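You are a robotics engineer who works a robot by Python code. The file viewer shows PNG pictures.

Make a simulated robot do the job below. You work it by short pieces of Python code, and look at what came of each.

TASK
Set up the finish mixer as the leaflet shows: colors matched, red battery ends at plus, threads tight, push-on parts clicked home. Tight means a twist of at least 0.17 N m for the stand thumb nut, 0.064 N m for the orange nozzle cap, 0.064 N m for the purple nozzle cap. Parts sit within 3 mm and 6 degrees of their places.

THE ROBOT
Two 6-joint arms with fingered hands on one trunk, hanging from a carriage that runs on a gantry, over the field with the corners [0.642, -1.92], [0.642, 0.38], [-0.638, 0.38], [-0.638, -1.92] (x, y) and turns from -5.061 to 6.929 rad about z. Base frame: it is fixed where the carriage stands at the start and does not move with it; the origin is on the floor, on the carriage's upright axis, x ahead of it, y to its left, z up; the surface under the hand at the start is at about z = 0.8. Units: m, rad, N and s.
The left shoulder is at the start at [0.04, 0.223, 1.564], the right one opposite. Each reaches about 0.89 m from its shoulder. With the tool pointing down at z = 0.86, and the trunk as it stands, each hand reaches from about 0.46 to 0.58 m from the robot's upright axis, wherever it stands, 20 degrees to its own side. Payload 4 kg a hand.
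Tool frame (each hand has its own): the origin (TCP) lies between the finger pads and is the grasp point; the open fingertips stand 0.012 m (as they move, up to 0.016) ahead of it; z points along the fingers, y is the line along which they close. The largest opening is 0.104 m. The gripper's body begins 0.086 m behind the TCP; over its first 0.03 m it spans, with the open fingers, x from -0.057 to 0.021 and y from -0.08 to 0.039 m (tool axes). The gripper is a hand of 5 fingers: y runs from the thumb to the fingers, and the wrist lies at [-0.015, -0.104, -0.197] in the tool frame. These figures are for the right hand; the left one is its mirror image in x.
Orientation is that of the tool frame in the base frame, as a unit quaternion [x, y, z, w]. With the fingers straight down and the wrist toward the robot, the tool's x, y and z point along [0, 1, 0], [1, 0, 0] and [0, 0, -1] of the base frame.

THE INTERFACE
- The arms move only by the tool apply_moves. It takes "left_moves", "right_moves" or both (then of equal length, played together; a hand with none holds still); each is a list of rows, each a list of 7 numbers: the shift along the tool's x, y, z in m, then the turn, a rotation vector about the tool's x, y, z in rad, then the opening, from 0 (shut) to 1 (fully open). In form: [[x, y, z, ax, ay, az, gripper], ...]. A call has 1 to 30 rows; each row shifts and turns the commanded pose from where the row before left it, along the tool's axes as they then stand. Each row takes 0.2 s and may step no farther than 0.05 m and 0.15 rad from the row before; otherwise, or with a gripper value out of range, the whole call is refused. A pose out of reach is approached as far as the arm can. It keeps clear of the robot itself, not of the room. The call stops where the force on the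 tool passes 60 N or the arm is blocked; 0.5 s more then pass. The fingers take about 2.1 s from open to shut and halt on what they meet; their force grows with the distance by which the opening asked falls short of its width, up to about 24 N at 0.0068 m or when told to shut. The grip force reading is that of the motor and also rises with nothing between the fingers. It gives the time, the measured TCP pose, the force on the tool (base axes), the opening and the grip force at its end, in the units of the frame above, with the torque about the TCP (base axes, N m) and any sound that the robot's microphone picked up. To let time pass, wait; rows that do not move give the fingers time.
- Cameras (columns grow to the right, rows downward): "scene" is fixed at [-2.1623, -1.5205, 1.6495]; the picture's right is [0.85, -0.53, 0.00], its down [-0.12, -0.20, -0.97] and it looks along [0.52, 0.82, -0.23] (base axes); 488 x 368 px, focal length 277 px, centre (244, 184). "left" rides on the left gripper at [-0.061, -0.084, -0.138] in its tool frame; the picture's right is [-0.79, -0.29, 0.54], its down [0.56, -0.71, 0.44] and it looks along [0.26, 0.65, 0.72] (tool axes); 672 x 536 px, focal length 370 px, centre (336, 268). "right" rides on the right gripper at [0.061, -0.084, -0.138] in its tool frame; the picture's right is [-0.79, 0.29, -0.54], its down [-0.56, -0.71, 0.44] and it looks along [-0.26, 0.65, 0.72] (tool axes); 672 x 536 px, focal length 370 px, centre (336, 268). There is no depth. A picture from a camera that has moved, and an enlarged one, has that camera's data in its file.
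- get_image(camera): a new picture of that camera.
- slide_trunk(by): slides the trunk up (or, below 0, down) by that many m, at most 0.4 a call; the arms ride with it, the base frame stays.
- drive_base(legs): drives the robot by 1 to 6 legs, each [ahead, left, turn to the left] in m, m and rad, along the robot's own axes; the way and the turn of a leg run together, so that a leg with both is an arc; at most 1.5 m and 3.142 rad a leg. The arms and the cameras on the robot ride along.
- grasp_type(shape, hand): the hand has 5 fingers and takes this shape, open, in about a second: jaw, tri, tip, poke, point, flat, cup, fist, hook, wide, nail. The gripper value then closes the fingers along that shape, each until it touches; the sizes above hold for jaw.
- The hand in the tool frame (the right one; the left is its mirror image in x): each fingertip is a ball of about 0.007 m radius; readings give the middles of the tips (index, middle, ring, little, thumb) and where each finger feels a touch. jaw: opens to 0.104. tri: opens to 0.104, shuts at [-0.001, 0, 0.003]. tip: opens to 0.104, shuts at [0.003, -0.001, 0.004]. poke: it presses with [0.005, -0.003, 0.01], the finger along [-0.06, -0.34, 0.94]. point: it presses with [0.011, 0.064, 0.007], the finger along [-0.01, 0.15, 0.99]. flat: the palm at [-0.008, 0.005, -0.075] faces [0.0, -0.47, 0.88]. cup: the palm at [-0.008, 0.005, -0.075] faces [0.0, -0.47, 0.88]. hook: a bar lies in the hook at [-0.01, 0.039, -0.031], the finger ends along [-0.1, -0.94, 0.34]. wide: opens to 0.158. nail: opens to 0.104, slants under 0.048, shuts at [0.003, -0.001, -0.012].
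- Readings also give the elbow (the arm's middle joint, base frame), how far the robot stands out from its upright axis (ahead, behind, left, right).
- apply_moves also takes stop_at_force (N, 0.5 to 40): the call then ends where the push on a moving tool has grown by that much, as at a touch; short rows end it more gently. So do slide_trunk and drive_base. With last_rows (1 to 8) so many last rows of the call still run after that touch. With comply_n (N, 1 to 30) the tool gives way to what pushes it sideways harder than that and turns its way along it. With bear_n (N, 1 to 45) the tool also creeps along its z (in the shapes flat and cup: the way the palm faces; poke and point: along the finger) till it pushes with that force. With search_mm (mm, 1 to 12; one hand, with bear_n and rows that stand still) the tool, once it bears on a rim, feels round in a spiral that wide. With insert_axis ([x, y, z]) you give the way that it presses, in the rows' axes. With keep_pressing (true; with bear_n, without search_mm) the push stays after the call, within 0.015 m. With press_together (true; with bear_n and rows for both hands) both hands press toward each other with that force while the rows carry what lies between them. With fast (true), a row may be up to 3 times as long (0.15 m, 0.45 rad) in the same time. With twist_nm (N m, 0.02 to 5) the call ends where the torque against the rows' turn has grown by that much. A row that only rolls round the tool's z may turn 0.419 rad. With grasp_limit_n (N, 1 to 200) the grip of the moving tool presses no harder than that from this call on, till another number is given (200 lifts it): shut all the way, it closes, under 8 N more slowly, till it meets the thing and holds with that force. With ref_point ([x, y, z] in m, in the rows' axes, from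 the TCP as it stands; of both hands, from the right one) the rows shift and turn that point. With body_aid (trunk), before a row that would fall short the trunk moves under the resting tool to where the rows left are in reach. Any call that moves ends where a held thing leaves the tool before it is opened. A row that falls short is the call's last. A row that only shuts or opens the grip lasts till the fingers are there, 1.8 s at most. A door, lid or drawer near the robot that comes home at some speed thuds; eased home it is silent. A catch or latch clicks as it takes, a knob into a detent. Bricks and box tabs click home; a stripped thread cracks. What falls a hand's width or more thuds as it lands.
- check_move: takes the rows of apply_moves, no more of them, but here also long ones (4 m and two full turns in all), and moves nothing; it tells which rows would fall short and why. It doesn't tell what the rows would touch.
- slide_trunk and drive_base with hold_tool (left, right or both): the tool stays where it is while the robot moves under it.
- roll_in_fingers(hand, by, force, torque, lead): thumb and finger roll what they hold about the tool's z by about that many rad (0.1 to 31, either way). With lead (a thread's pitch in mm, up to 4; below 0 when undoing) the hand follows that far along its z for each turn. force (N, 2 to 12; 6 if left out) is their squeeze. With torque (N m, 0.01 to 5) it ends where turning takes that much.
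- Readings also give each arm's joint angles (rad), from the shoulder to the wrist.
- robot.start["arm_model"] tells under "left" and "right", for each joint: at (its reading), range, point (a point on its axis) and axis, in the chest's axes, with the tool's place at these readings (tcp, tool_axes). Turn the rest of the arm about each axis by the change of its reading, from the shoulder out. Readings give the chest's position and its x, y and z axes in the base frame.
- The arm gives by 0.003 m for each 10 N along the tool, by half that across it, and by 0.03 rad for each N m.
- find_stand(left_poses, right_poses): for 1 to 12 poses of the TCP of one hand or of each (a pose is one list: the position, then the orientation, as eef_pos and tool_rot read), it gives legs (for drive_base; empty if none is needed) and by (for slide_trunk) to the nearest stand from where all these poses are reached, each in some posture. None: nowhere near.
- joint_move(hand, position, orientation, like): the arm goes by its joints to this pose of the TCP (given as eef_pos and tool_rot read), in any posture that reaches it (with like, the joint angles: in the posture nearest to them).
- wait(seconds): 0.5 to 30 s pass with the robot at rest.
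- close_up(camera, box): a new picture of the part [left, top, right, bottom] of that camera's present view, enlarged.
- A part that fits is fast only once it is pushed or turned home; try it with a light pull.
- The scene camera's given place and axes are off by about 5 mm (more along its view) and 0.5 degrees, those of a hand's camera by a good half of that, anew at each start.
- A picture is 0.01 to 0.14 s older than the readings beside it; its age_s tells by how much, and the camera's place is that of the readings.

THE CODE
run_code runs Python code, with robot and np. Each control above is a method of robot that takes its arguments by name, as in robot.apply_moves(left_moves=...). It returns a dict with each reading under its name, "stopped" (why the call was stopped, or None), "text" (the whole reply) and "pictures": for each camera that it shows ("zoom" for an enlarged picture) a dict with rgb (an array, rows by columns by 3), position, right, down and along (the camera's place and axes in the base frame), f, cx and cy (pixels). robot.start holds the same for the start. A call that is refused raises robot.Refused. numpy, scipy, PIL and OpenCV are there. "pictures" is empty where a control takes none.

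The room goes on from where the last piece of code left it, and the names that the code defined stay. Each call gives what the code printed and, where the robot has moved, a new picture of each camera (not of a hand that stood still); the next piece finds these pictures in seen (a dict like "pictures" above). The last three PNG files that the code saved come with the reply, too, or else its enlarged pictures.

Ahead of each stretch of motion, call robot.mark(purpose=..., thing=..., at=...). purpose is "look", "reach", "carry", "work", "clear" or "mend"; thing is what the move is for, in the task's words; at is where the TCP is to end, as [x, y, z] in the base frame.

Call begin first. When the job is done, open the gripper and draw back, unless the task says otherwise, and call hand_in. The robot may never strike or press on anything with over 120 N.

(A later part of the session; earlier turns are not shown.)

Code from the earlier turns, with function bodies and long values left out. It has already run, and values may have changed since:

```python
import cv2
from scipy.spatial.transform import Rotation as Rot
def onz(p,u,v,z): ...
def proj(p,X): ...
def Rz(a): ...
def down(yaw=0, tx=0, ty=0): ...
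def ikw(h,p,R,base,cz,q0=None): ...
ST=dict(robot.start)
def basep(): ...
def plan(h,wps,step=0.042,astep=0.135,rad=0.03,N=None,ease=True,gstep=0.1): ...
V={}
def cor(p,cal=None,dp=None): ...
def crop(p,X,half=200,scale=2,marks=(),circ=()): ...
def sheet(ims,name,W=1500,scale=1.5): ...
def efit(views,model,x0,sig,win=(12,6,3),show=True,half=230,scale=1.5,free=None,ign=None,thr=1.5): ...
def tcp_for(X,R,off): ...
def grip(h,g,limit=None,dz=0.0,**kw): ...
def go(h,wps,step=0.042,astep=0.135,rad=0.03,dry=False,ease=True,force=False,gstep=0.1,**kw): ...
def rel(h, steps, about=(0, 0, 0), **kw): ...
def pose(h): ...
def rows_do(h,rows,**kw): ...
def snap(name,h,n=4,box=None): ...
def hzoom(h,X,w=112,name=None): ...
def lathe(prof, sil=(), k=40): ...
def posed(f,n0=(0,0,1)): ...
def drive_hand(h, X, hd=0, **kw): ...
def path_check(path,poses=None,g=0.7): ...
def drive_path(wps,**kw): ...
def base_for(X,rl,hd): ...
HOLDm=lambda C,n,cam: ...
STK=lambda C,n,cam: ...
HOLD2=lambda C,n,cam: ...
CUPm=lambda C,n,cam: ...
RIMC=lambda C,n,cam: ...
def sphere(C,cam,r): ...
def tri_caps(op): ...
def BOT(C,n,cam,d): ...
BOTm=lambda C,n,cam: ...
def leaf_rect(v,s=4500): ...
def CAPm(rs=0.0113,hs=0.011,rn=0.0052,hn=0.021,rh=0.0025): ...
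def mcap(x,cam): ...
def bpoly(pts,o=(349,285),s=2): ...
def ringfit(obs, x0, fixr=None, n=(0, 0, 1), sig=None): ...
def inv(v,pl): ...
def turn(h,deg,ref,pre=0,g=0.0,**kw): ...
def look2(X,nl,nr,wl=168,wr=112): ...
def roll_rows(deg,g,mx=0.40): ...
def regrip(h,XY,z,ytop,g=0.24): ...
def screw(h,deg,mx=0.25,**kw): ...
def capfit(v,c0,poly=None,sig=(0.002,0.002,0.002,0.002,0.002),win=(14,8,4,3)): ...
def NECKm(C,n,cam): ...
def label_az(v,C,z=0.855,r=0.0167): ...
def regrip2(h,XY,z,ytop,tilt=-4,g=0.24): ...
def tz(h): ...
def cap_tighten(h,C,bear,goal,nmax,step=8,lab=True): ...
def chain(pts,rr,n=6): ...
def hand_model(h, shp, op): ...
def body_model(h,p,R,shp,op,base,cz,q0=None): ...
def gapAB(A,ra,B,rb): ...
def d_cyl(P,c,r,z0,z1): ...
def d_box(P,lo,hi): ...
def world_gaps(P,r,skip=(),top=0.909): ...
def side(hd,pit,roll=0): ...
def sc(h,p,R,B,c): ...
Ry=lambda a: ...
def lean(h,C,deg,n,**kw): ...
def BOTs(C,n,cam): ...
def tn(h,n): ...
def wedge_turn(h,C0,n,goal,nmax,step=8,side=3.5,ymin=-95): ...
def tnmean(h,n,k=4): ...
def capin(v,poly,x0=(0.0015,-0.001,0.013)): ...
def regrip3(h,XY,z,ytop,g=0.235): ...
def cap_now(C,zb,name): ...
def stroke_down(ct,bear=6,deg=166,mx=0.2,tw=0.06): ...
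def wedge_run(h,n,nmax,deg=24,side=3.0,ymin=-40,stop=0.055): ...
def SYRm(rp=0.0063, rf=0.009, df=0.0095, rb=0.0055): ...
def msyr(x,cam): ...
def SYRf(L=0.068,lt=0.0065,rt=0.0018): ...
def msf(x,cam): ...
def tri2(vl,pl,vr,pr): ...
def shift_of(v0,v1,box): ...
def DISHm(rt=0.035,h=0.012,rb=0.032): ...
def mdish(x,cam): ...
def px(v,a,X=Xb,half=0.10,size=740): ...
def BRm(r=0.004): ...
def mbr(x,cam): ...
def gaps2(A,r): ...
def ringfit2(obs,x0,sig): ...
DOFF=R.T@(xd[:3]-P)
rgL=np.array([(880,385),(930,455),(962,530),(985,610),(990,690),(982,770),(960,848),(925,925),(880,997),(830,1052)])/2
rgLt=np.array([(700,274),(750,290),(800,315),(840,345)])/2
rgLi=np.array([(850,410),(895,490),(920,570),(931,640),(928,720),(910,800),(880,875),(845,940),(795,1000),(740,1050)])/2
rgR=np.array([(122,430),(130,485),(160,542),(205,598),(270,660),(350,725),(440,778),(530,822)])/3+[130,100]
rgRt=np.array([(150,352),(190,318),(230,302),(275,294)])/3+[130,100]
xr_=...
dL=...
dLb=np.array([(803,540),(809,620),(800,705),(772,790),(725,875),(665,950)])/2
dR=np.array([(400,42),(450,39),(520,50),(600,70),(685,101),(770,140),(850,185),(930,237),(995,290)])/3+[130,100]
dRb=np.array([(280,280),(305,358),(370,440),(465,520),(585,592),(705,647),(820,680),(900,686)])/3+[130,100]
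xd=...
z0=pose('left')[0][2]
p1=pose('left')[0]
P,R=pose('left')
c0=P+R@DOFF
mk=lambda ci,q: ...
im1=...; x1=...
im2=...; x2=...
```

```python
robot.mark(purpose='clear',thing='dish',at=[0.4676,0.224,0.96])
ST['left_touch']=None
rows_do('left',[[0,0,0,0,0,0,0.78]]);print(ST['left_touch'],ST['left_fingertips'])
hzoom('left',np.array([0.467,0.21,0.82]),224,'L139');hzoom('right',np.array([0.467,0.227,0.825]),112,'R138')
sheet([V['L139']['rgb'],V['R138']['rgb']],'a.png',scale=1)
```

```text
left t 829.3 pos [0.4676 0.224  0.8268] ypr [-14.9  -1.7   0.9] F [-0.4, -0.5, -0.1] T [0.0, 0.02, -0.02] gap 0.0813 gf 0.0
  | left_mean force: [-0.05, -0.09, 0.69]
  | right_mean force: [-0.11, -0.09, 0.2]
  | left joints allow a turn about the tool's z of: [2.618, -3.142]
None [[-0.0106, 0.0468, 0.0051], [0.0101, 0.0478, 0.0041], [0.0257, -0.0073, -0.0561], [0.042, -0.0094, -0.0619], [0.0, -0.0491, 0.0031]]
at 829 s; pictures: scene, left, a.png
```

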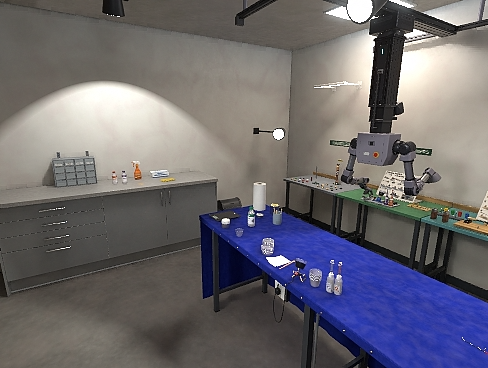

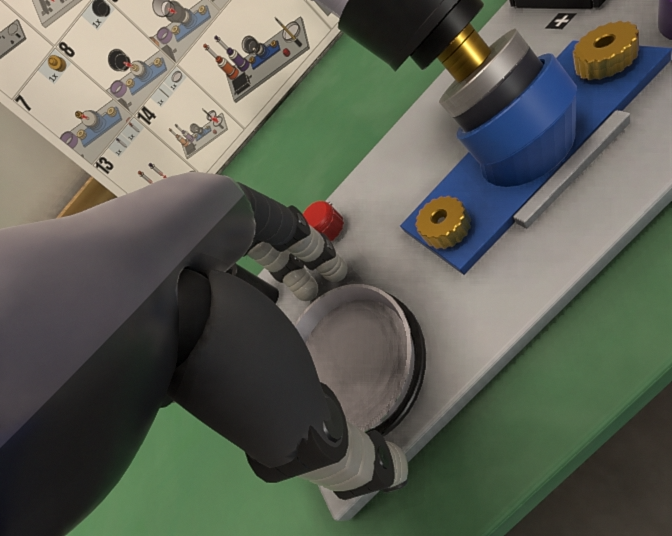

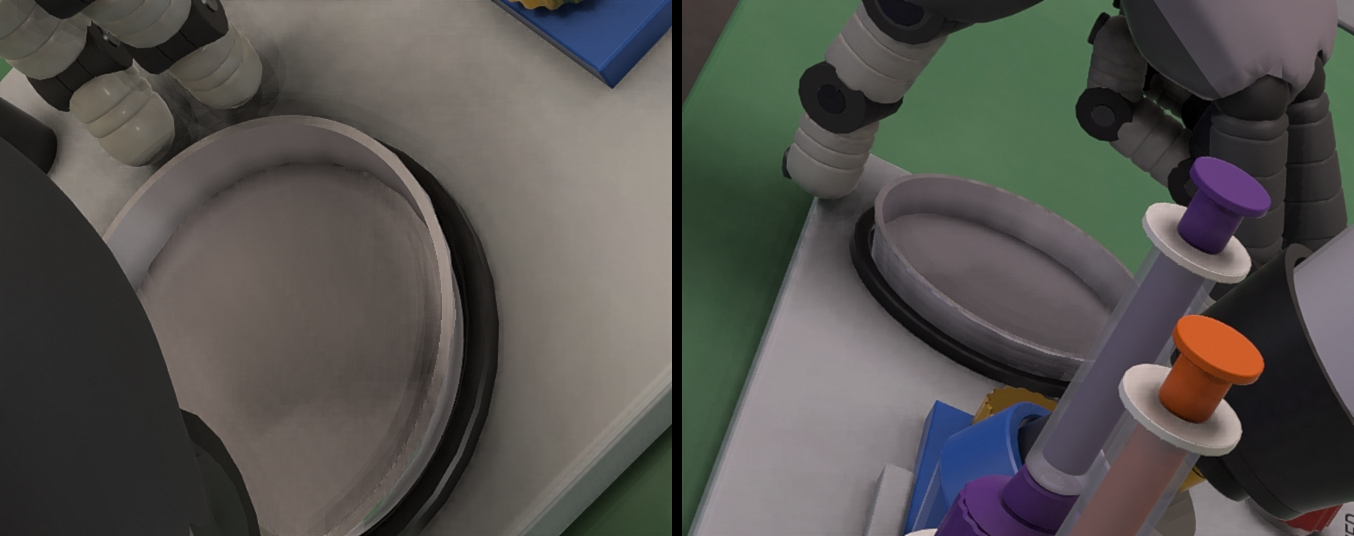

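```python
BA=np.array([0.6453,-0.1195,0.8200]);BT=np.array([0.6403,-0.2665,0.8204]);ub=(BA-BT)/np.linalg.norm(BA-BT)
for v,pts in (('L123',[(955-750,398),(985-750,463),(1255-750,272),(1297-750,342)]),):
    print([np.round(onz(cor(V[v]),*px(v,a),0.8185),4) for a in pts])
def sideL(hd,pit):
    z=np.array([np.cos(np.radians(hd))*np.cos(np.radians(pit)),np.sin(np.radians(hd))*np.cos(np.radians(pit)),-np.sin(np.radians(pit))])
    y=np.array([-np.sin(np.radians(hd)),np.cos(np.radians(hd)),0]);return np.stack([np.cross(y,z),y,z],1)
print(sideL(-90,0).round(2),sideL(-90,90).round(2),down(0).round(2))
refB=[0.0018,0.0,0.0035];b,cz=basep()
for pit in (0,10,20):
  for hd in (-75,-60,-45,-30):
    o=[]
    for rl in ((0.44,0.34),(0.48,0.30),(0.52,0.30),(0.52,0.25),(0.56,0.25)):
        s=[]
        for z in (0.89,0.95):
            R=sideL(hd,pit);s.append(sc('left',tcp_for([rl[0],rl[1],z],R,refB),R,(0,0,0),cz))
        o.append(round(min(s),3))
    print(pit,hd,o)
```

```text
[array([ 0.6507, -0.1541,  0.8185]), array([ 0.6379, -0.1541,  0.8185]), array([ 0.6491, -0.2245,  0.8185]), array([ 0.6358, -0.2238,  0.8185])]
[[ 0.  1.  0.]
 [ 0.  0. -1.]
 [-1.  0. -0.]] [[-0.  1.  0.]
 [ 1.  0. -0.]
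 [-0.  0. -1.]] [[ 0.  1.  0.]
 [ 1.  0.  0.]
 [ 0.  0. -1.]]
0 -75 [np.float64(-0.004), np.float64(-0.007), np.float64(-0.029), np.float64(-0.005), np.float64(-0.031)]
0 -60 [np.float64(0.014), np.float64(0.056), np.float64(0.036), np.float64(0.051), np.float64(0.025)]
0 -45 [np.float64(-0.123), np.float64(-0.073), np.float64(-0.03), np.float64(-0.018), np.float64(0.0)]
0 -30 [np.float64(0.046), np.float64(0.044), np.float64(0.04), np.float64(0.044), np.float64(0.041)]
10 -75 [np.float64(0.056), np.float64(0.055), np.float64(0.033), np.float64(0.051), np.float64(0.024)]
10 -60 [np.float64(0.075), np.float64(0.048), np.float64(0.046), np.float64(0.036), np.float64(0.039)]
10 -45 [np.float64(-0.055), np.float64(-0.012), np.float64(0.009), np.float64(0.014), np.float64(0.017)]
10 -30 [np.float64(0.023), np.float64(-0.044), np.float64(-0.047), np.float64(-0.049), np.float64(-0.054)]
20 -75 [np.float64(0.07), np.float64(0.064), np.float64(0.057), np.float64(0.06), np.float64(0.052)]
20 -60 [np.float64(0.027), np.float64(0.033), np.float64(0.039), np.float64(0.037), np.float64(0.039)]
20 -45 [np.float64(0.013), np.float64(0.012), np.float64(0.017), np.float64(0.023), np.float64(0.023)]
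20 -30 [np.float64(-0.076), np.float64(-0.063), np.float64(-0.056), np.float64(-0.072), np.float64(-0.077)]
at 829 s; pictures: none, as the robot has not moved
```

```python
print(pose('left'), pose('right'), basep())
```

```text
(array([0.4676, 0.224 , 0.8268]), array([[ 0.2574,  0.9658,  0.0323],
       [ 0.9662, -0.2577,  0.008 ],
       [ 0.016 ,  0.0291, -0.9994]])) (array([ 0.4966, -0.2212,  1.0303]), array([[-0.9432,  0.3023,  0.1379],
       [ 0.3323,  0.8547,  0.3988],
       [ 0.0027,  0.4219, -0.9066]])) ((np.float64(0.0262), np.float64(-0.1068), np.float64(0.012300609704216564)), np.float64(1.4269))
at 829 s; pictures: none, as the robot has not moved
```

```python
L=robot.get_image(camera='left')['pictures']['left']['rgb']
R_=robot.get_image(camera='right')['pictures']['right']['rgb']
S=robot.get_image(camera='scene')['pictures']['scene']['rgb']
sheet([L,R_],'a.png',scale=1)
print(BA,BT,ub,refB)
```

```text
[ 0.6453 -0.1195  0.82  ] [ 0.6403 -0.2665  0.8204] [ 0.034   0.9994 -0.0027] [0.0018, 0.0, 0.0035]
at 829 s; pictures: a.png
```

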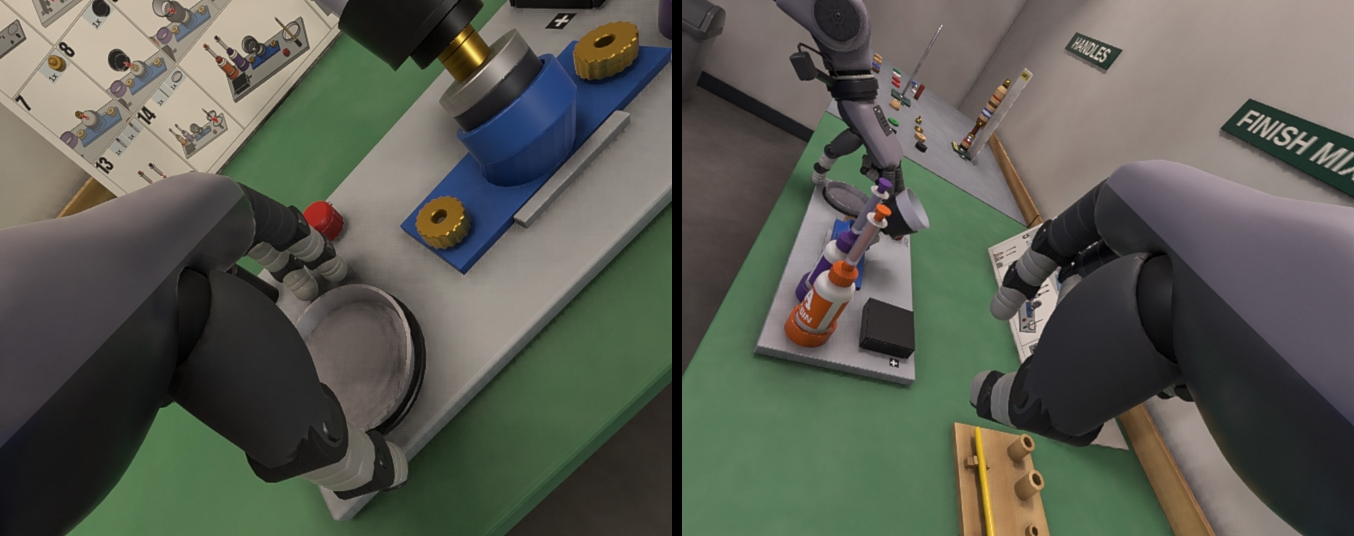

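```python
z1=robot.close_up(camera='left',box=[120,60,260,172])['pictures']['zoom']['rgb']
z2=robot.close_up(camera='left',box=[200,0,340,112])['pictures']['zoom']['rgb']
sheet([z1,z2],'a.png',scale=1)
```

```text
at 829 s; pictures: a.png
```

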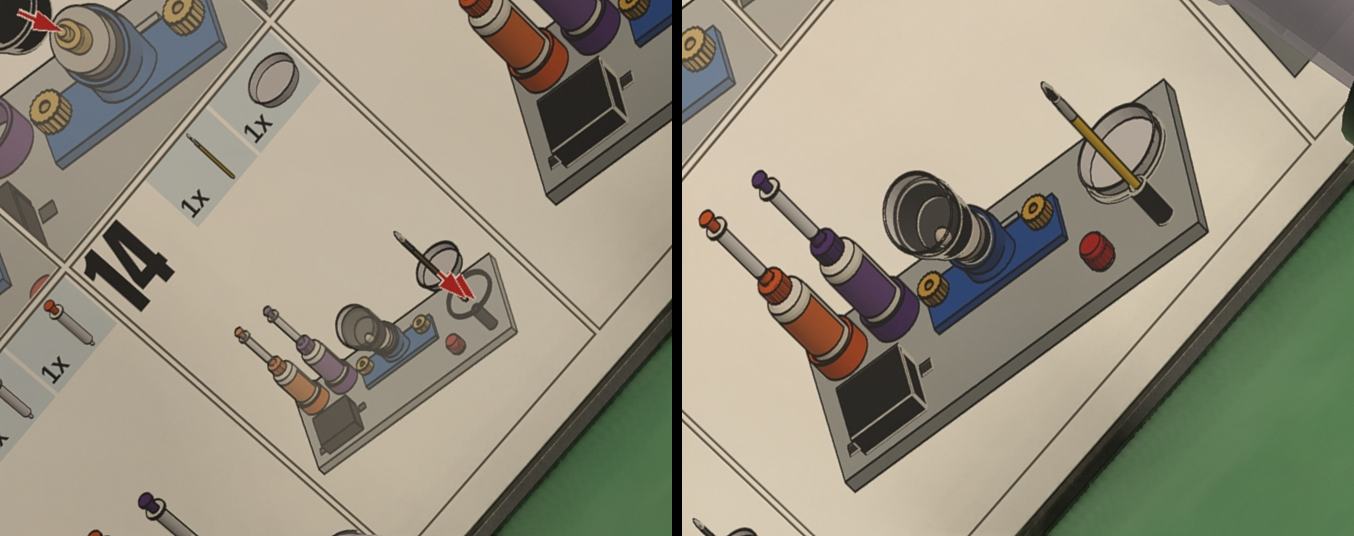

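```python
from scipy.spatial.transform import Slerp
phi=12
RgB=sideL(-92,90+phi);print(RgB.round(3), RgB.T@ub)
cz=basep()[1]
def path_score(h,wps,base,cz,q0,n=12):
    q=q0;out=[]
    for (p0,R0),(p1,R1) in zip(wps[:-1],wps[1:]):
        sl=Slerp([0,1],Rot.from_matrix([R0,R1]))
        for t in np.linspace(0,1,n)[1:]:
            q,e,mar,sv=ikw(h,np.array(p0)*(1-t)+np.array(p1)*t,sl(t).as_matrix(),base,cz,q);out.append((e,mar,sv))
    out=np.array(out);return out[:,0].max().round(4),out[:,1].min().round(2),out[:,2].min().round(3),q.round(2),out[-1].round(3)
q0=np.array(ST['left_joint angles']);print(q0)
b=basep()[0];p,R=pose('left');prel=Rz(-b[2])@(p-[b[0],b[1],0]);Rrel=Rz(-b[2])@R
for xy in [(0.44,0.34),(0.47,0.30),(0.48,0.25),(0.46,0.32)]:
    w=[(prel,Rrel),(prel+[0,0,0.06],Rrel),((*xy,0.99),RgB),((*xy,0.823),RgB),((*xy,0.97),RgB)]
    s=path_score('left',w,(0,0,0),cz,q0);print(xy,s)
    for hd in(-60,-70,-80):
        for xy2 in [xy,(0.44,0.34)]:
            w2=[((*xy,0.97),RgB),((*xy2,0.945),sideL(hd,phi)),((*xy2,0.893),sideL(hd,phi))]
            print('    ',hd,xy2,path_score('left',w2,(0,0,0),cz,s[3]))
print(list(V.keys())[-40:])
print(ST.get('stands out'), [k for k in ST.keys()])
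```

```text
[[ 0.034  0.999  0.007]
 [ 0.978 -0.035  0.208]
 [ 0.208  0.    -0.978]] [ 0.9776 -0.0009  0.2106]
[-0.099  0.223  0.     1.585  0.431 -0.836 -0.361]
(0.44, 0.34) (np.float64(0.0), np.float64(0.45), np.float64(0.109), array([-0.11,  0.14,  0.  ,  2.01, -0.05, -1.25, -0.04]), array([0.   , 0.505, 0.116]))
     -60 (0.44, 0.34) (np.float64(0.0), np.float64(0.23), np.float64(0.028), array([-0.17,  0.57,  0.  ,  1.19,  2.59, -0.67, -0.71]), array([0.   , 0.272, 0.074]))
     -60 (0.44, 0.34) (np.float64(0.0), np.float64(0.23), np.float64(0.028), array([-0.17,  0.57,  0.  ,  1.19,  2.59, -0.67, -0.71]), array([0.   , 0.272, 0.074]))
     -70 (0.44, 0.34) (np.float64(0.0), np.float64(0.41), np.float64(0.049), array([-0.06,  0.58,  0.  ,  1.06,  2.42, -0.88, -0.61]), array([0.   , 0.439, 0.068]))
     -70 (0.44, 0.34) (np.float64(0.0), np.float64(0.41), np.float64(0.049), array([-0.06,  0.58,  0.  ,  1.06,  2.42, -0.88, -0.61]), array([0.   , 0.439, 0.068]))
     -80 (0.44, 0.34) (np.float64(0.0), np.float64(0.49), np.float64(0.052), array([ 0.09,  0.57,  0.  ,  0.87,  2.28, -1.12, -0.59]), array([0.   , 0.585, 0.052]))
     -80 (0.44, 0.34) (np.float64(0.0), np.float64(0.49), np.float64(0.052), array([ 0.09,  0.57,  0.  ,  0.87,  2.28, -1.12, -0.59]), array([0.   , 0.585, 0.052]))
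(0.47, 0.3) (np.float64(0.0), np.float64(0.32), np.float64(0.105), array([-0.01, -0.03,  0.  ,  1.92, -0.18, -1.25, -0.12]), array([0.   , 0.323, 0.125]))
     -60 (0.47, 0.3) (np.float64(0.0), np.float64(0.43), np.float64(0.032), array([-0.12,  0.48,  0.  ,  1.24,  2.43, -0.58, -0.62]), array([0.   , 0.434, 0.061]))
     -60 (0.44, 0.34) (np.float64(0.0), np.float64(0.23), np.float64(0.03), array([-0.17,  0.57,  0.  ,  1.19,  2.59, -0.67, -0.71]), array([0.   , 0.272, 0.074]))
     -70 (0.47, 0.3) (np.float64(0.0), np.float64(0.47), np.float64(0.054), array([-0.02,  0.5 ,  0.  ,  1.11,  2.3 , -0.8 , -0.55]), array([0.   , 0.567, 0.065]))
     -70 (0.44, 0.34) (np.float64(0.0), np.float64(0.41), np.float64(0.05), array([-0.06,  0.58,  0.  ,  1.06,  2.42, -0.88, -0.61]), array([0.   , 0.439, 0.068]))
     -80 (0.47, 0.3) (np.float64(0.0), np.float64(0.47), np.float64(0.056), array([ 0.12,  0.5 ,  0.  ,  0.93,  2.18, -1.04, -0.54]), array([0.   , 0.679, 0.056]))
     -80 (0.44, 0.34) (np.float64(0.0), np.float64(0.49), np.float64(0.052), array([ 0.09,  0.57,  0.  ,  0.87,  2.28, -1.12, -0.59]), array([0.   , 0.585, 0.052]))
(0.48, 0.25) (np.float64(0.0), np.float64(-0.05), np.float64(0.097), array([ 0.02, -0.21,  0.  ,  1.87, -0.33, -1.22, -0.17]), array([ 0.   , -0.032,  0.126]))
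     -60 (0.48, 0.25) (np.float64(0.0), np.float64(0.12), np.float64(0.032), array([-0.12,  0.38,  0.  ,  1.33,  2.26, -0.5 , -0.54]), array([0.   , 0.602, 0.047]))
     -60 (0.44, 0.34) (np.float64(0.0), np.float64(0.18), np.float64(0.032), array([-0.17,  0.57,  0.  ,  1.19,  2.59, -0.67, -0.71]), array([0.   , 0.272, 0.074]))
     -70 (0.48, 0.25) (np.float64(0.0), np.float64(0.13), np.float64(0.053), array([-0.04,  0.41,  0.  ,  1.22,  2.16, -0.71, -0.48]), array([0.   , 0.699, 0.062]))
     -70 (0.44, 0.34) (np.float64(0.0), np.float64(0.19), np.float64(0.049), array([-0.06,  0.58,  0.  ,  1.06,  2.42, -0.88, -0.61]), array([0.   , 0.439, 0.068]))
     -80 (0.48, 0.25) (np.float64(0.0), np.float64(0.15), np.float64(0.063), array([ 0.08,  0.42,  0.  ,  1.07,  2.09, -0.94, -0.47]), array([0.   , 0.773, 0.063]))
     -80 (0.44, 0.34) (np.float64(0.0), np.float64(0.2), np.float64(0.052), array([ 0.09,  0.57,  0.  ,  0.87,  2.28, -1.12, -0.59]), array([0.   , 0.585, 0.052]))
(0.46, 0.32) (np.float64(0.0), np.float64(0.43), np.float64(0.108), array([-0.04,  0.05,  0.  ,  1.95, -0.11, -1.25, -0.09]), array([0.   , 0.45 , 0.122]))
     -60 (0.46, 0.32) (np.float64(0.0), np.float64(0.36), np.float64(0.033), array([-0.13,  0.52,  0.  ,  1.21,  2.5 , -0.62, -0.66]), array([0.   , 0.364, 0.067]))
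     -60 (0.44, 0.34) (np.float64(0.0), np.float64(0.23), np.float64(0.029), array([-0.17,  0.57,  0.  ,  1.19,  2.59, -0.67, -0.71]), array([0.   , 0.272, 0.074]))
     -70 (0.46, 0.32) (np.float64(0.0), np.float64(0.51), np.float64(0.052), array([-0.02,  0.53,  0.  ,  1.08,  2.35, -0.84, -0.58]), array([0.   , 0.512, 0.066]))
     -70 (0.44, 0.34) (np.float64(0.0), np.float64(0.41), np.float64(0.05), array([-0.06,  0.58,  0.  ,  1.06,  2.42, -0.88, -0.61]), array([0.   , 0.439, 0.068]))
     -80 (0.46, 0.32) (np.float64(0.0), np.float64(0.54), np.float64(0.053), array([ 0.13,  0.53,  0.  ,  0.88,  2.22, -1.08, -0.57]), array([0.   , 0.64 , 0.053]))
     -80 (0.44, 0.34) (np.float64(0.0), np.float64(0.53), np.float64(0.052), array([ 0.09,  0.57,  0.  ,  0.87,  2.28, -1.12, -0.59]), array([0.   , 0.585, 0.052]))
['R119', 'L120', 'R120', 'R121', 'L121', 'R122', 'L122', 'L123', 'R123', 'L124', 'R124', 'L125', 'L126', 'R125', 'L127', 'R126', 'L128', 'R127', 'L129', 'R128', 'R129', 'L130', 'R130', 'L131', 'R131', 'L132', 'R132', 'L133', 'R133', 'L134', 'R134', 'L135', 'L136', 'R135', 'L137', 'R136', 'L138', 'R137', 'L139', 'R138']
[0.523, 0.094, 0.41, 0.341] ['stopped', 'text', 't', 'left_eef_pos', 'left_tool_rot', 'left_ft_force', 'left_wrist_torque', 'left_finger_gap', 'left_grip_force', 'left_shape', 'left_fingertips', 'left_joint angles', 'left_elbow', 'right_eef_pos', 'right_tool_rot', 'right_ft_force', 'right_wrist_torque', 'right_finger_gap', 'right_grip_force', 'right_shape', 'right_fingertips', 'right_joint angles', 'right_elbow', 'trunk travel left (down, up)', 'robot x, y, heading', 'stands out', 'chest position', 'chest axes', 'pictures', 'arm_model', "right joints allow a turn about the tool's z of", 'right_touch', 'stopped in row 3 (right hand)', 'right hand out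 of reach, approached as far as the arm can', 'stopped in row 7 (right hand)', 'stopped in row 5 (right hand)', 'stopped in row 11 (right hand)', 'left_mean force', 'right_mean force', "left joints allow a turn about the tool's z of", 'left_touch', 'heard', 'stopped in row 8 (left hand)', 'stopped in row 5 (left hand)', 'stopped in row 2 (left hand)', 'fingers rolled', 'strokes', 'stopped in row 12 (left hand)', 'stopped in row 3 (left hand)', 'stopped in row 9 (left hand)', 'stopped in row 4 (left hand)', 'stopped in row 20 (left hand)', 'stopped in row 7 (left hand)', 'stopped in row 11 (left hand)', 'stopped in row 6 (left hand)']
at 829 s; pictures: none, as the robot has not moved
```

```python
b,cz=basep();p,R=pose('left')
Pup=np.array([b[0],b[1],0])+Rz(b[2])@np.array([0.46,0.32,0.985]);Rup=Rz(b[2])@RgB
w=[(p+[0,0,0.045],R,0.78),(Pup,Rup,0.32)]
rows,Pk,Rk=plan('left',w,0.035,0.135,0.02)
for P_,R_ in zip(Pk,Rk):
    A,r,s,q=body_model('left',P_,R_,'tri',0.039,b,cz);g=gaps2(A,r);k=min(g,key=g.get);print(P_.round(3),k,round(g[k],4),round(g['cup'],3))
robot.mark(purpose='clear',thing='dish',at=[float(x) for x in Pup])
ST['left_touch']=None
r=go('left',w,step=0.035,rad=0.02)
```

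```text
[0.468 0.224 0.827] knob 0.0143 0.061
[0.468 0.224 0.844] holder 0.0178 0.061
[0.468 0.224 0.873] holder 0.0288 0.061
[0.471 0.223 0.895] holder 0.0435 0.06
[0.473 0.222 0.916] holder 0.0613 0.061
[0.476 0.221 0.938] cup 0.0652 0.065
[0.479 0.22  0.959] cup 0.0716 0.072
[0.481 0.219 0.976] cup 0.0792 0.079
[0.482 0.219 0.985] cup 0.0834 0.083
left t 831.4 pos [0.4822 0.2185 0.9852] ypr [-1.2  0.1 12. ] F [0.2, -0.6, 0.6] T [-0.01, 0.01, -0.03] gap 0.0362 gf 5.0
  | left joints allow a turn about the tool's z of: [1.571, -0.873]
at 831 s; pictures: scene, left
```

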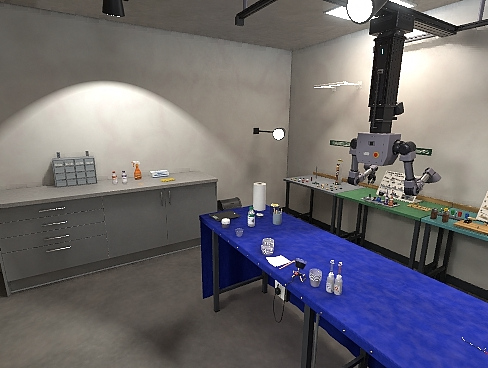

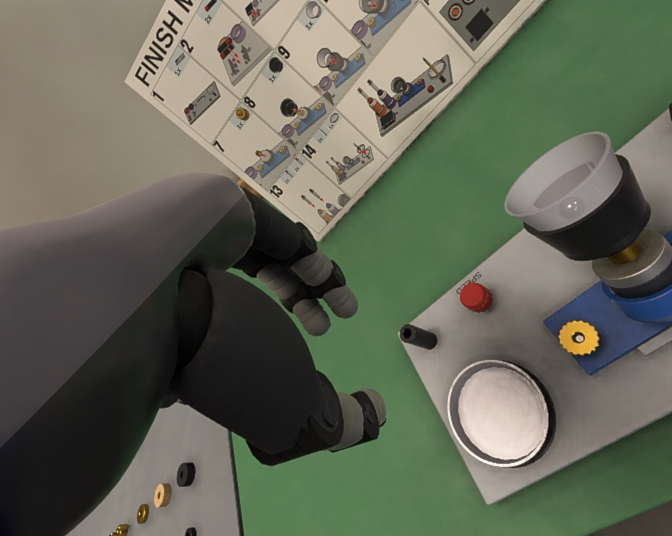

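```python
snap('L140','left')
hzoom('left',[0.5452,0.2465,0.84],112,'L141');hzoom('left',[0.468,0.226,0.82],150,'L142')
print(proj(cor(V['L141']),[0.5452,0.2465,0.8496]),proj(cor(V['L141']),[0.5452,0.2465,0.8138]))
sheet([V['L141']['rgb'],V['L142']['rgb']],'a.png',scale=1)
```

```text
[295.5651 254.1811] [431.8543 301.0245]
at 831 s; pictures: a.png
```

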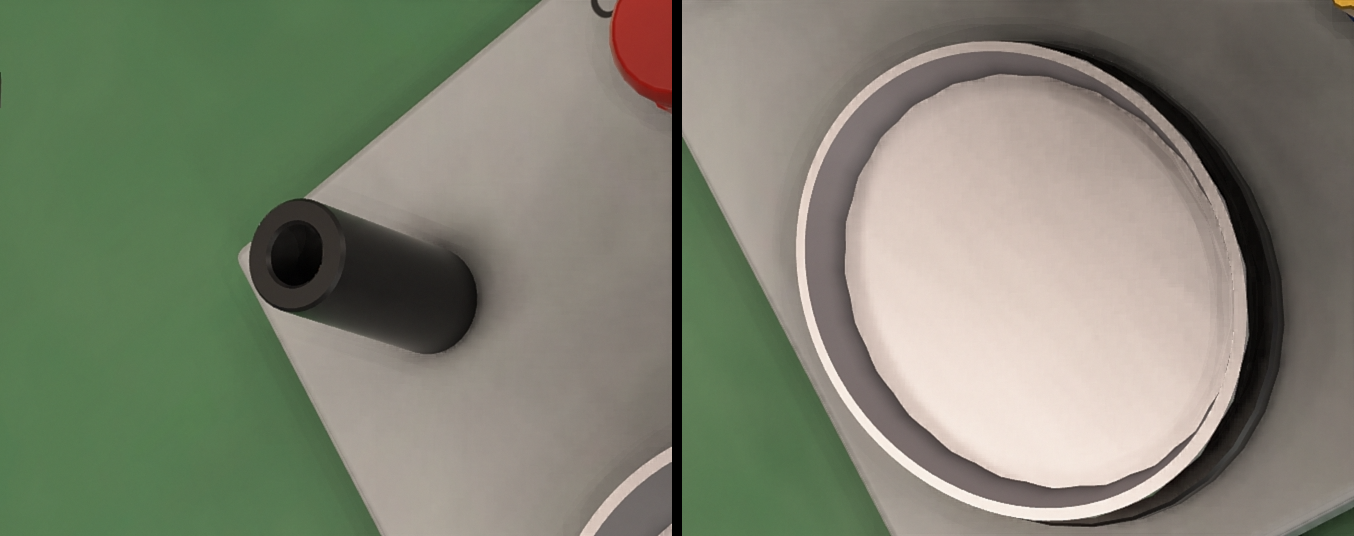

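```python
GB=BA-ub*0.077;print(GB)
TG=tcp_for(GB,RgB,refB);print(TG)
robot.mark(purpose='reach',thing='brush',at=[float(x) for x in TG])
r=drive_hand('left',TG,hd=0.7)
snap('L143','left')
Image=__import__('PIL.Image').Image
im=crop(cor(V['L143']),GB,420,1.2,marks=[BA,BT,GB])
sheet([im],'a.png',scale=1)
```

```text
[ 0.6427 -0.1965  0.8202]
[ 0.6426 -0.1989  0.8233]
base [ 0.1844 -0.5221  0.0137] 1.4273 None L [ 0.6391 -0.1957  0.9855] R [ 0.655  -0.6351  1.0305]
at 834 s; pictures: scene, right, left, a.png
```

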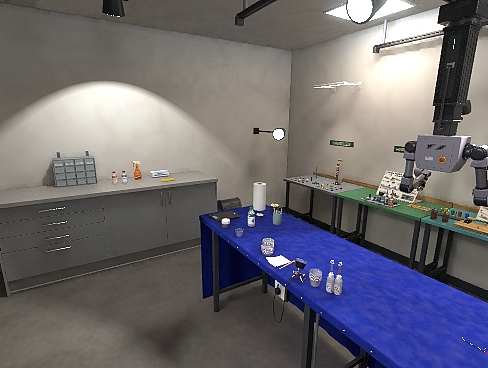

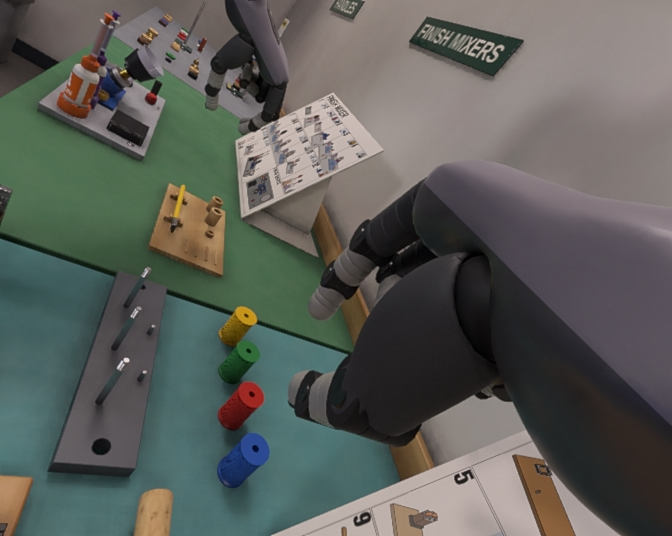

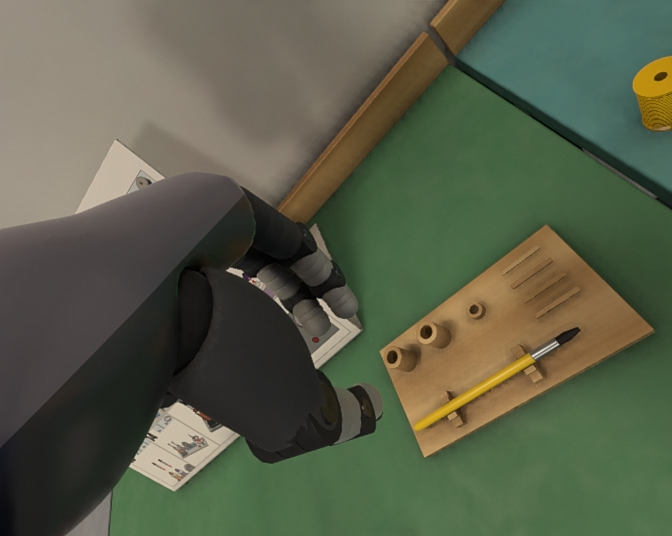

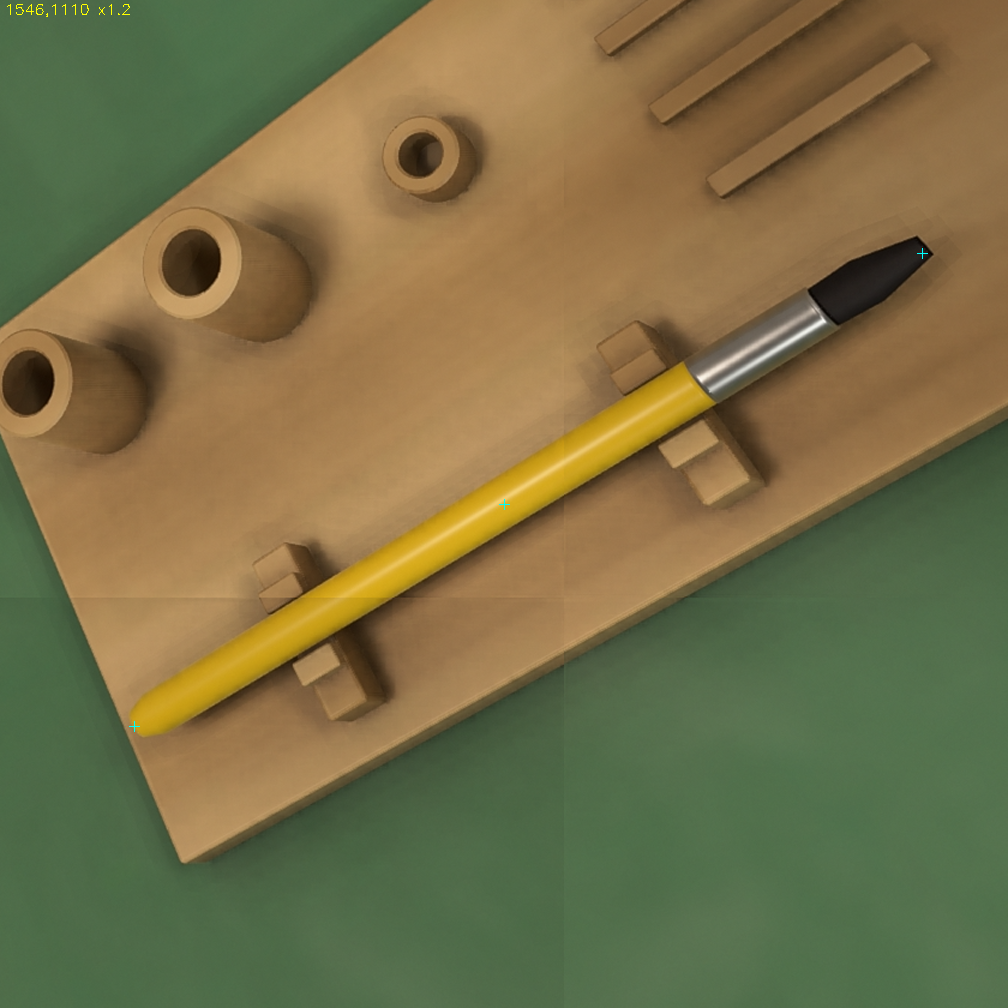

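```python
look2(GB,'L144','R144',wl=200,wr=84)
for v in('L144','R144'): print(v,proj(cor(V[v]),np.array([BA,BT,GB])).round(1).tolist())
```

```text
L144 [[75.5, 423.6], [627.0, 92.6], [334.4, 268.2]]
R144 [[379.5, 95.4], [284.5, 457.9], [334.5, 267.1]]
at 834 s; pictures: a.png
```

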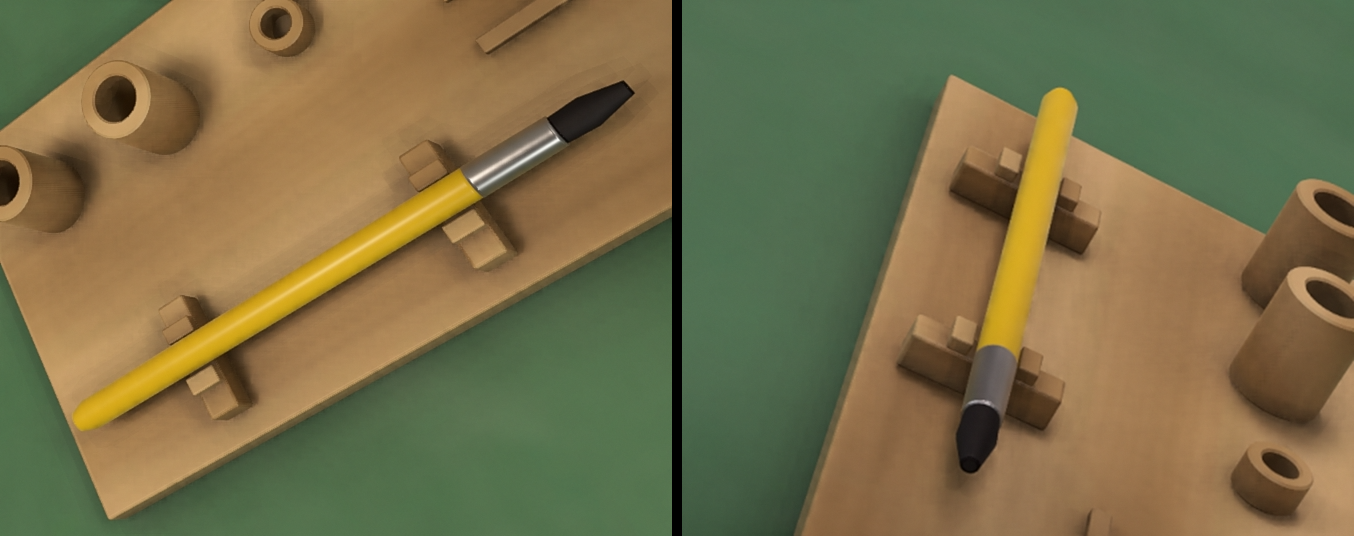

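```python
A_=tri2('L144',(78,420),'R144',(379,95));T_=tri2('L144',(629,87),'R144',(288,464));F_=tri2('L144',(471.5,183),'R144',(315,358))
print(A_,T_,F_)
for px in[(78,420),(629,87),(471.5,183)]: print(onz(cor(V['L144']),*px,0.820))
```

```text
(array([ 0.6452, -0.1211,  0.8209]), [0.0002318060527162125, 0.00023180605271646274]) (array([ 0.6411, -0.2675,  0.8201]), [3.252081808533172e-05, 3.252081808557263e-05]) (array([ 0.642 , -0.2316,  0.8207]), [0.0001125492515826085, 0.00011254925158232811])
[ 0.6457 -0.1206  0.82  ]
[ 0.6411 -0.2675  0.82  ]
[ 0.6421 -0.2315  0.82  ]
at 834 s; pictures: none, as the robot has not moved
```

```python
BA=np.array([0.6453,-0.1208,0.8205]);BT=np.array([0.6411,-0.2675,0.8203]);ub=(BA-BT)/np.linalg.norm(BA-BT)
yawB=np.degrees(np.arctan2(-ub[0],ub[1]));print(yawB)
RgB=sideL(-90+yawB,90+phi)
GB=BA-ub*0.079
TG=tcp_for(GB,RgB,refB);print(GB,TG)
robot.mark(purpose='reach',thing='brush',at=[float(x) for x in TG])
ST['left_touch']=None
r=go('left',[(TG+[0,0,0.022],RgB,0.25)],step=0.035)
tp=np.array(ST['left_fingertips']);print(tp)
look2(GB+[0,0,0.008],'L145','R145',wl=260,wr=112)
for v in('L145','R145'): print(v,proj(cor(V[v]),np.array([BA,BT,GB])).round(1).tolist())
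```

```text
-1.6399219992586043
[ 0.643  -0.1998  0.8204] [ 0.643  -0.2023  0.8234]
left t 836.0 pos [ 0.6426 -0.2019  0.8458] ypr [-1.6  0.  12.1] F [0.3, 0.0, -0.6] T [0.0, -0.02, -0.01] gap 0.0271 gf 0.1
  | left joints allow a turn about the tool's z of: [2.967, -2.793]
[[-0.0062  0.0201  0.0042]
 [ 0.0102  0.02    0.0041]
 [ 0.0265 -0.0068 -0.0553]
 [ 0.0417 -0.0089 -0.0629]
 [ 0.0002 -0.0212  0.0029]]
L145 [[118.1, 460.9], [648.4, 54.3], [361.9, 274.0]]
R145 [[357.0, 157.3], [288.2, 432.5], [323.4, 291.8]]
at 836 s; pictures: scene, left, a.png
```

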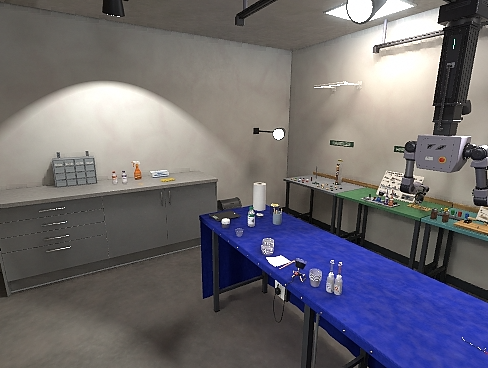

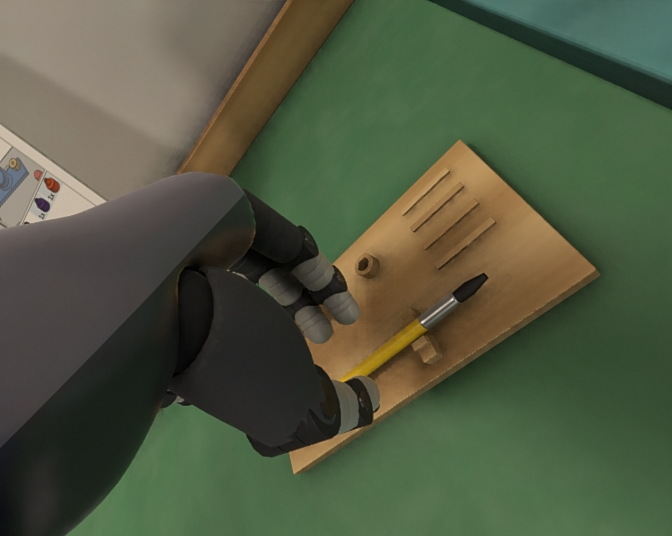

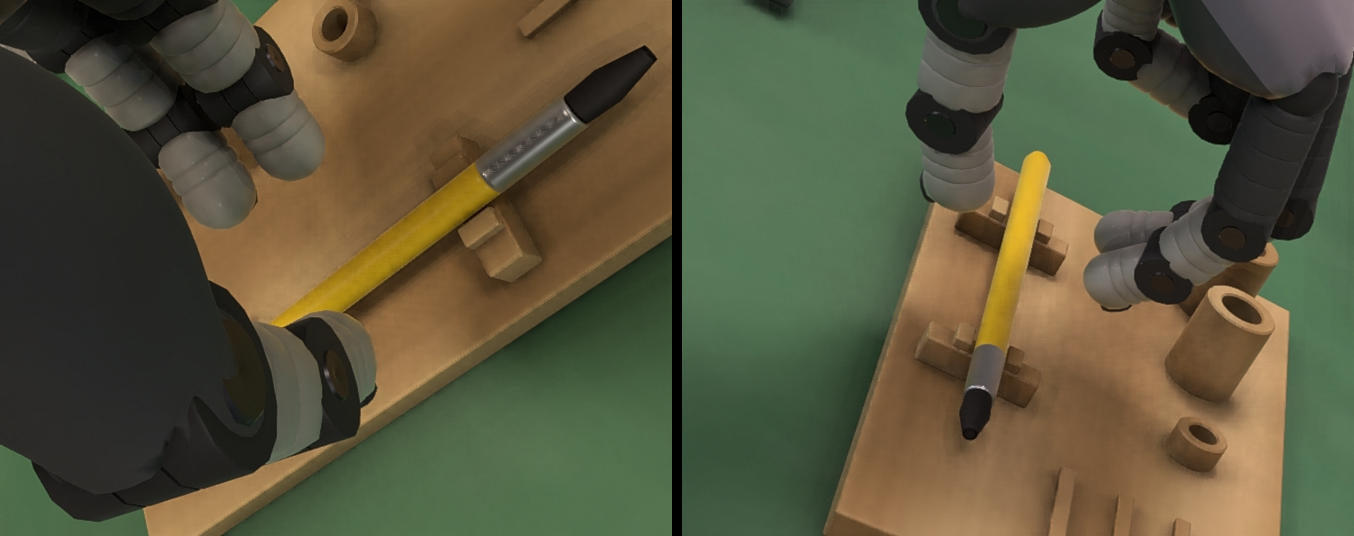

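```python
T_=tri2('L145',(652,52),'R145',(288,433));F_=tri2('L145',(487,178),'R145',(307,350));print(T_,F_)
print(onz(cor(V['L145']),652,52,0.8203),onz(cor(V['L145']),487,178,0.8204))
r=go('left',[(TG+[0.0002,0,-0.0004],RgB,0.2)],step=0.008,stop_at_force=3)
look2(GB,'L146','R146',wl=260,wr=84)
for v in('L146','R146'): print(v,proj(cor(V[v]),np.array([BA,BT,GB])).round(1).tolist())
p,R=pose('left');print(np.array(ST['left_fingertips'])@R.T+p)
```

```text
(array([ 0.6409, -0.2682,  0.8206]), [6.411320961768664e-05, 6.411320961763946e-05]) (array([ 0.6412, -0.2326,  0.822 ]), [5.3347818822208174e-05, 5.334781882231992e-05])
[ 0.641  -0.2682  0.8203] [ 0.6421 -0.232   0.8204]
left t 837.3 pos [ 0.6433 -0.2022  0.8227] ypr [-1.6  0.  12.1] F [0.1, -0.1, -0.4] T [0.01, 0.03, -0.02] gap 0.0227 gf 0.0
  | left joints allow a turn about the tool's z of: [2.443, -2.618]
L146 [[86.7, 472.2], [640.3, 21.4], [337.3, 268.2]]
R146 [[380.1, 88.3], [288.2, 455.4], [335.2, 267.8]]
[[ 0.6603 -0.2083  0.8169]
 [ 0.6618 -0.192   0.8218]
 [ 0.6369 -0.1877  0.8823]
 [ 0.6352 -0.1743  0.8929]
 [ 0.6245 -0.2016  0.8206]]
at 837 s; pictures: scene, left, a.png
```

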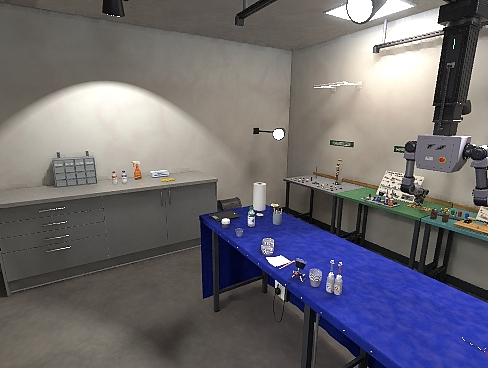

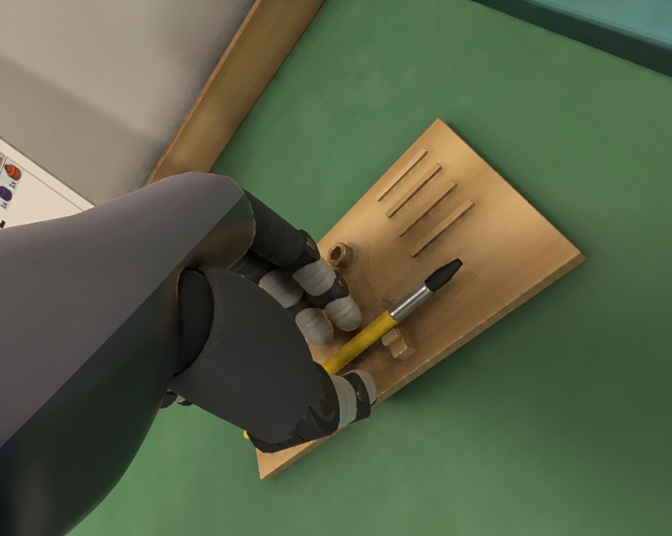

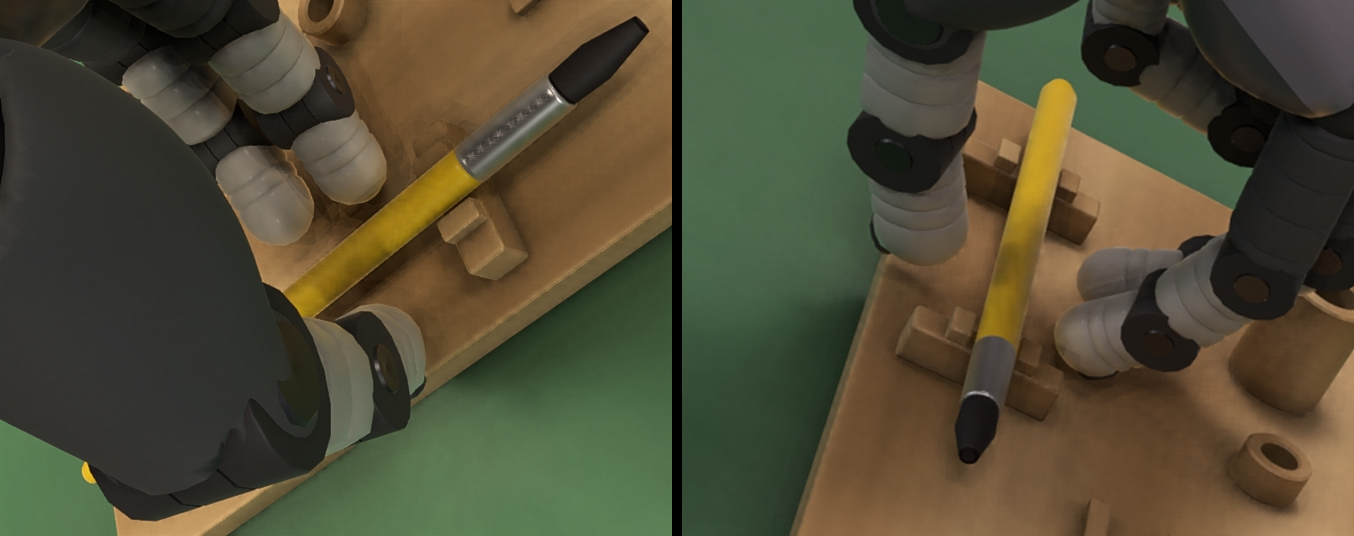

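```python
print(np.array(ST['left_fingertips']))
ST['left_touch']=None
r=grip('left',0.0,limit=12)
print(ST['left_touch'])
look2(GB,'L147','R147',wl=260,wr=84)
p,R=pose('left');print(np.array(ST['left_fingertips'])@R.T+p)
```

```text
[[-0.0067  0.0171  0.0045]
 [ 0.0103  0.0182  0.0031]
 [ 0.0265 -0.0068 -0.0553]
 [ 0.0417 -0.0089 -0.0629]
 [-0.0004 -0.0188  0.0021]]
left t 839.0 pos [ 0.6433 -0.202   0.8224] ypr [-1.6  0.  12.1] F [0.1, 0.0, 0.0] T [0.03, 0.0, -0.05] gap 0.0016 gf 11.8
  | left_mean force: [0.12, 0.04, 0.27]
  | left_touch: [[-0.0057, 0.003, 0.0034], [0.0098, 0.0033, 0.0053], -, -, [0.0003, -0.0037, 0.003]]
  | right_mean force: [0.02, 0.06, 0.13]
  | left joints allow a turn about the tool's z of: [2.443, -2.618]
  tips [-0.0062, 0.0081, 0.005] [0.0097, 0.0081, 0.0042] [-0.0001, -0.009, 0.003]
[[-0.0057, 0.003, 0.0034], [0.0098, 0.0033, 0.0053], None, None, [0.0003, -0.0037, 0.003]]
[[ 0.6513 -0.2072  0.8163]
 [ 0.6517 -0.1919  0.8204]
 [ 0.6367 -0.189   0.8874]
 [ 0.6346 -0.1747  0.8959]
 [ 0.6343 -0.2012  0.8195]]
at 839 s; pictures: scene, left, a.png
```

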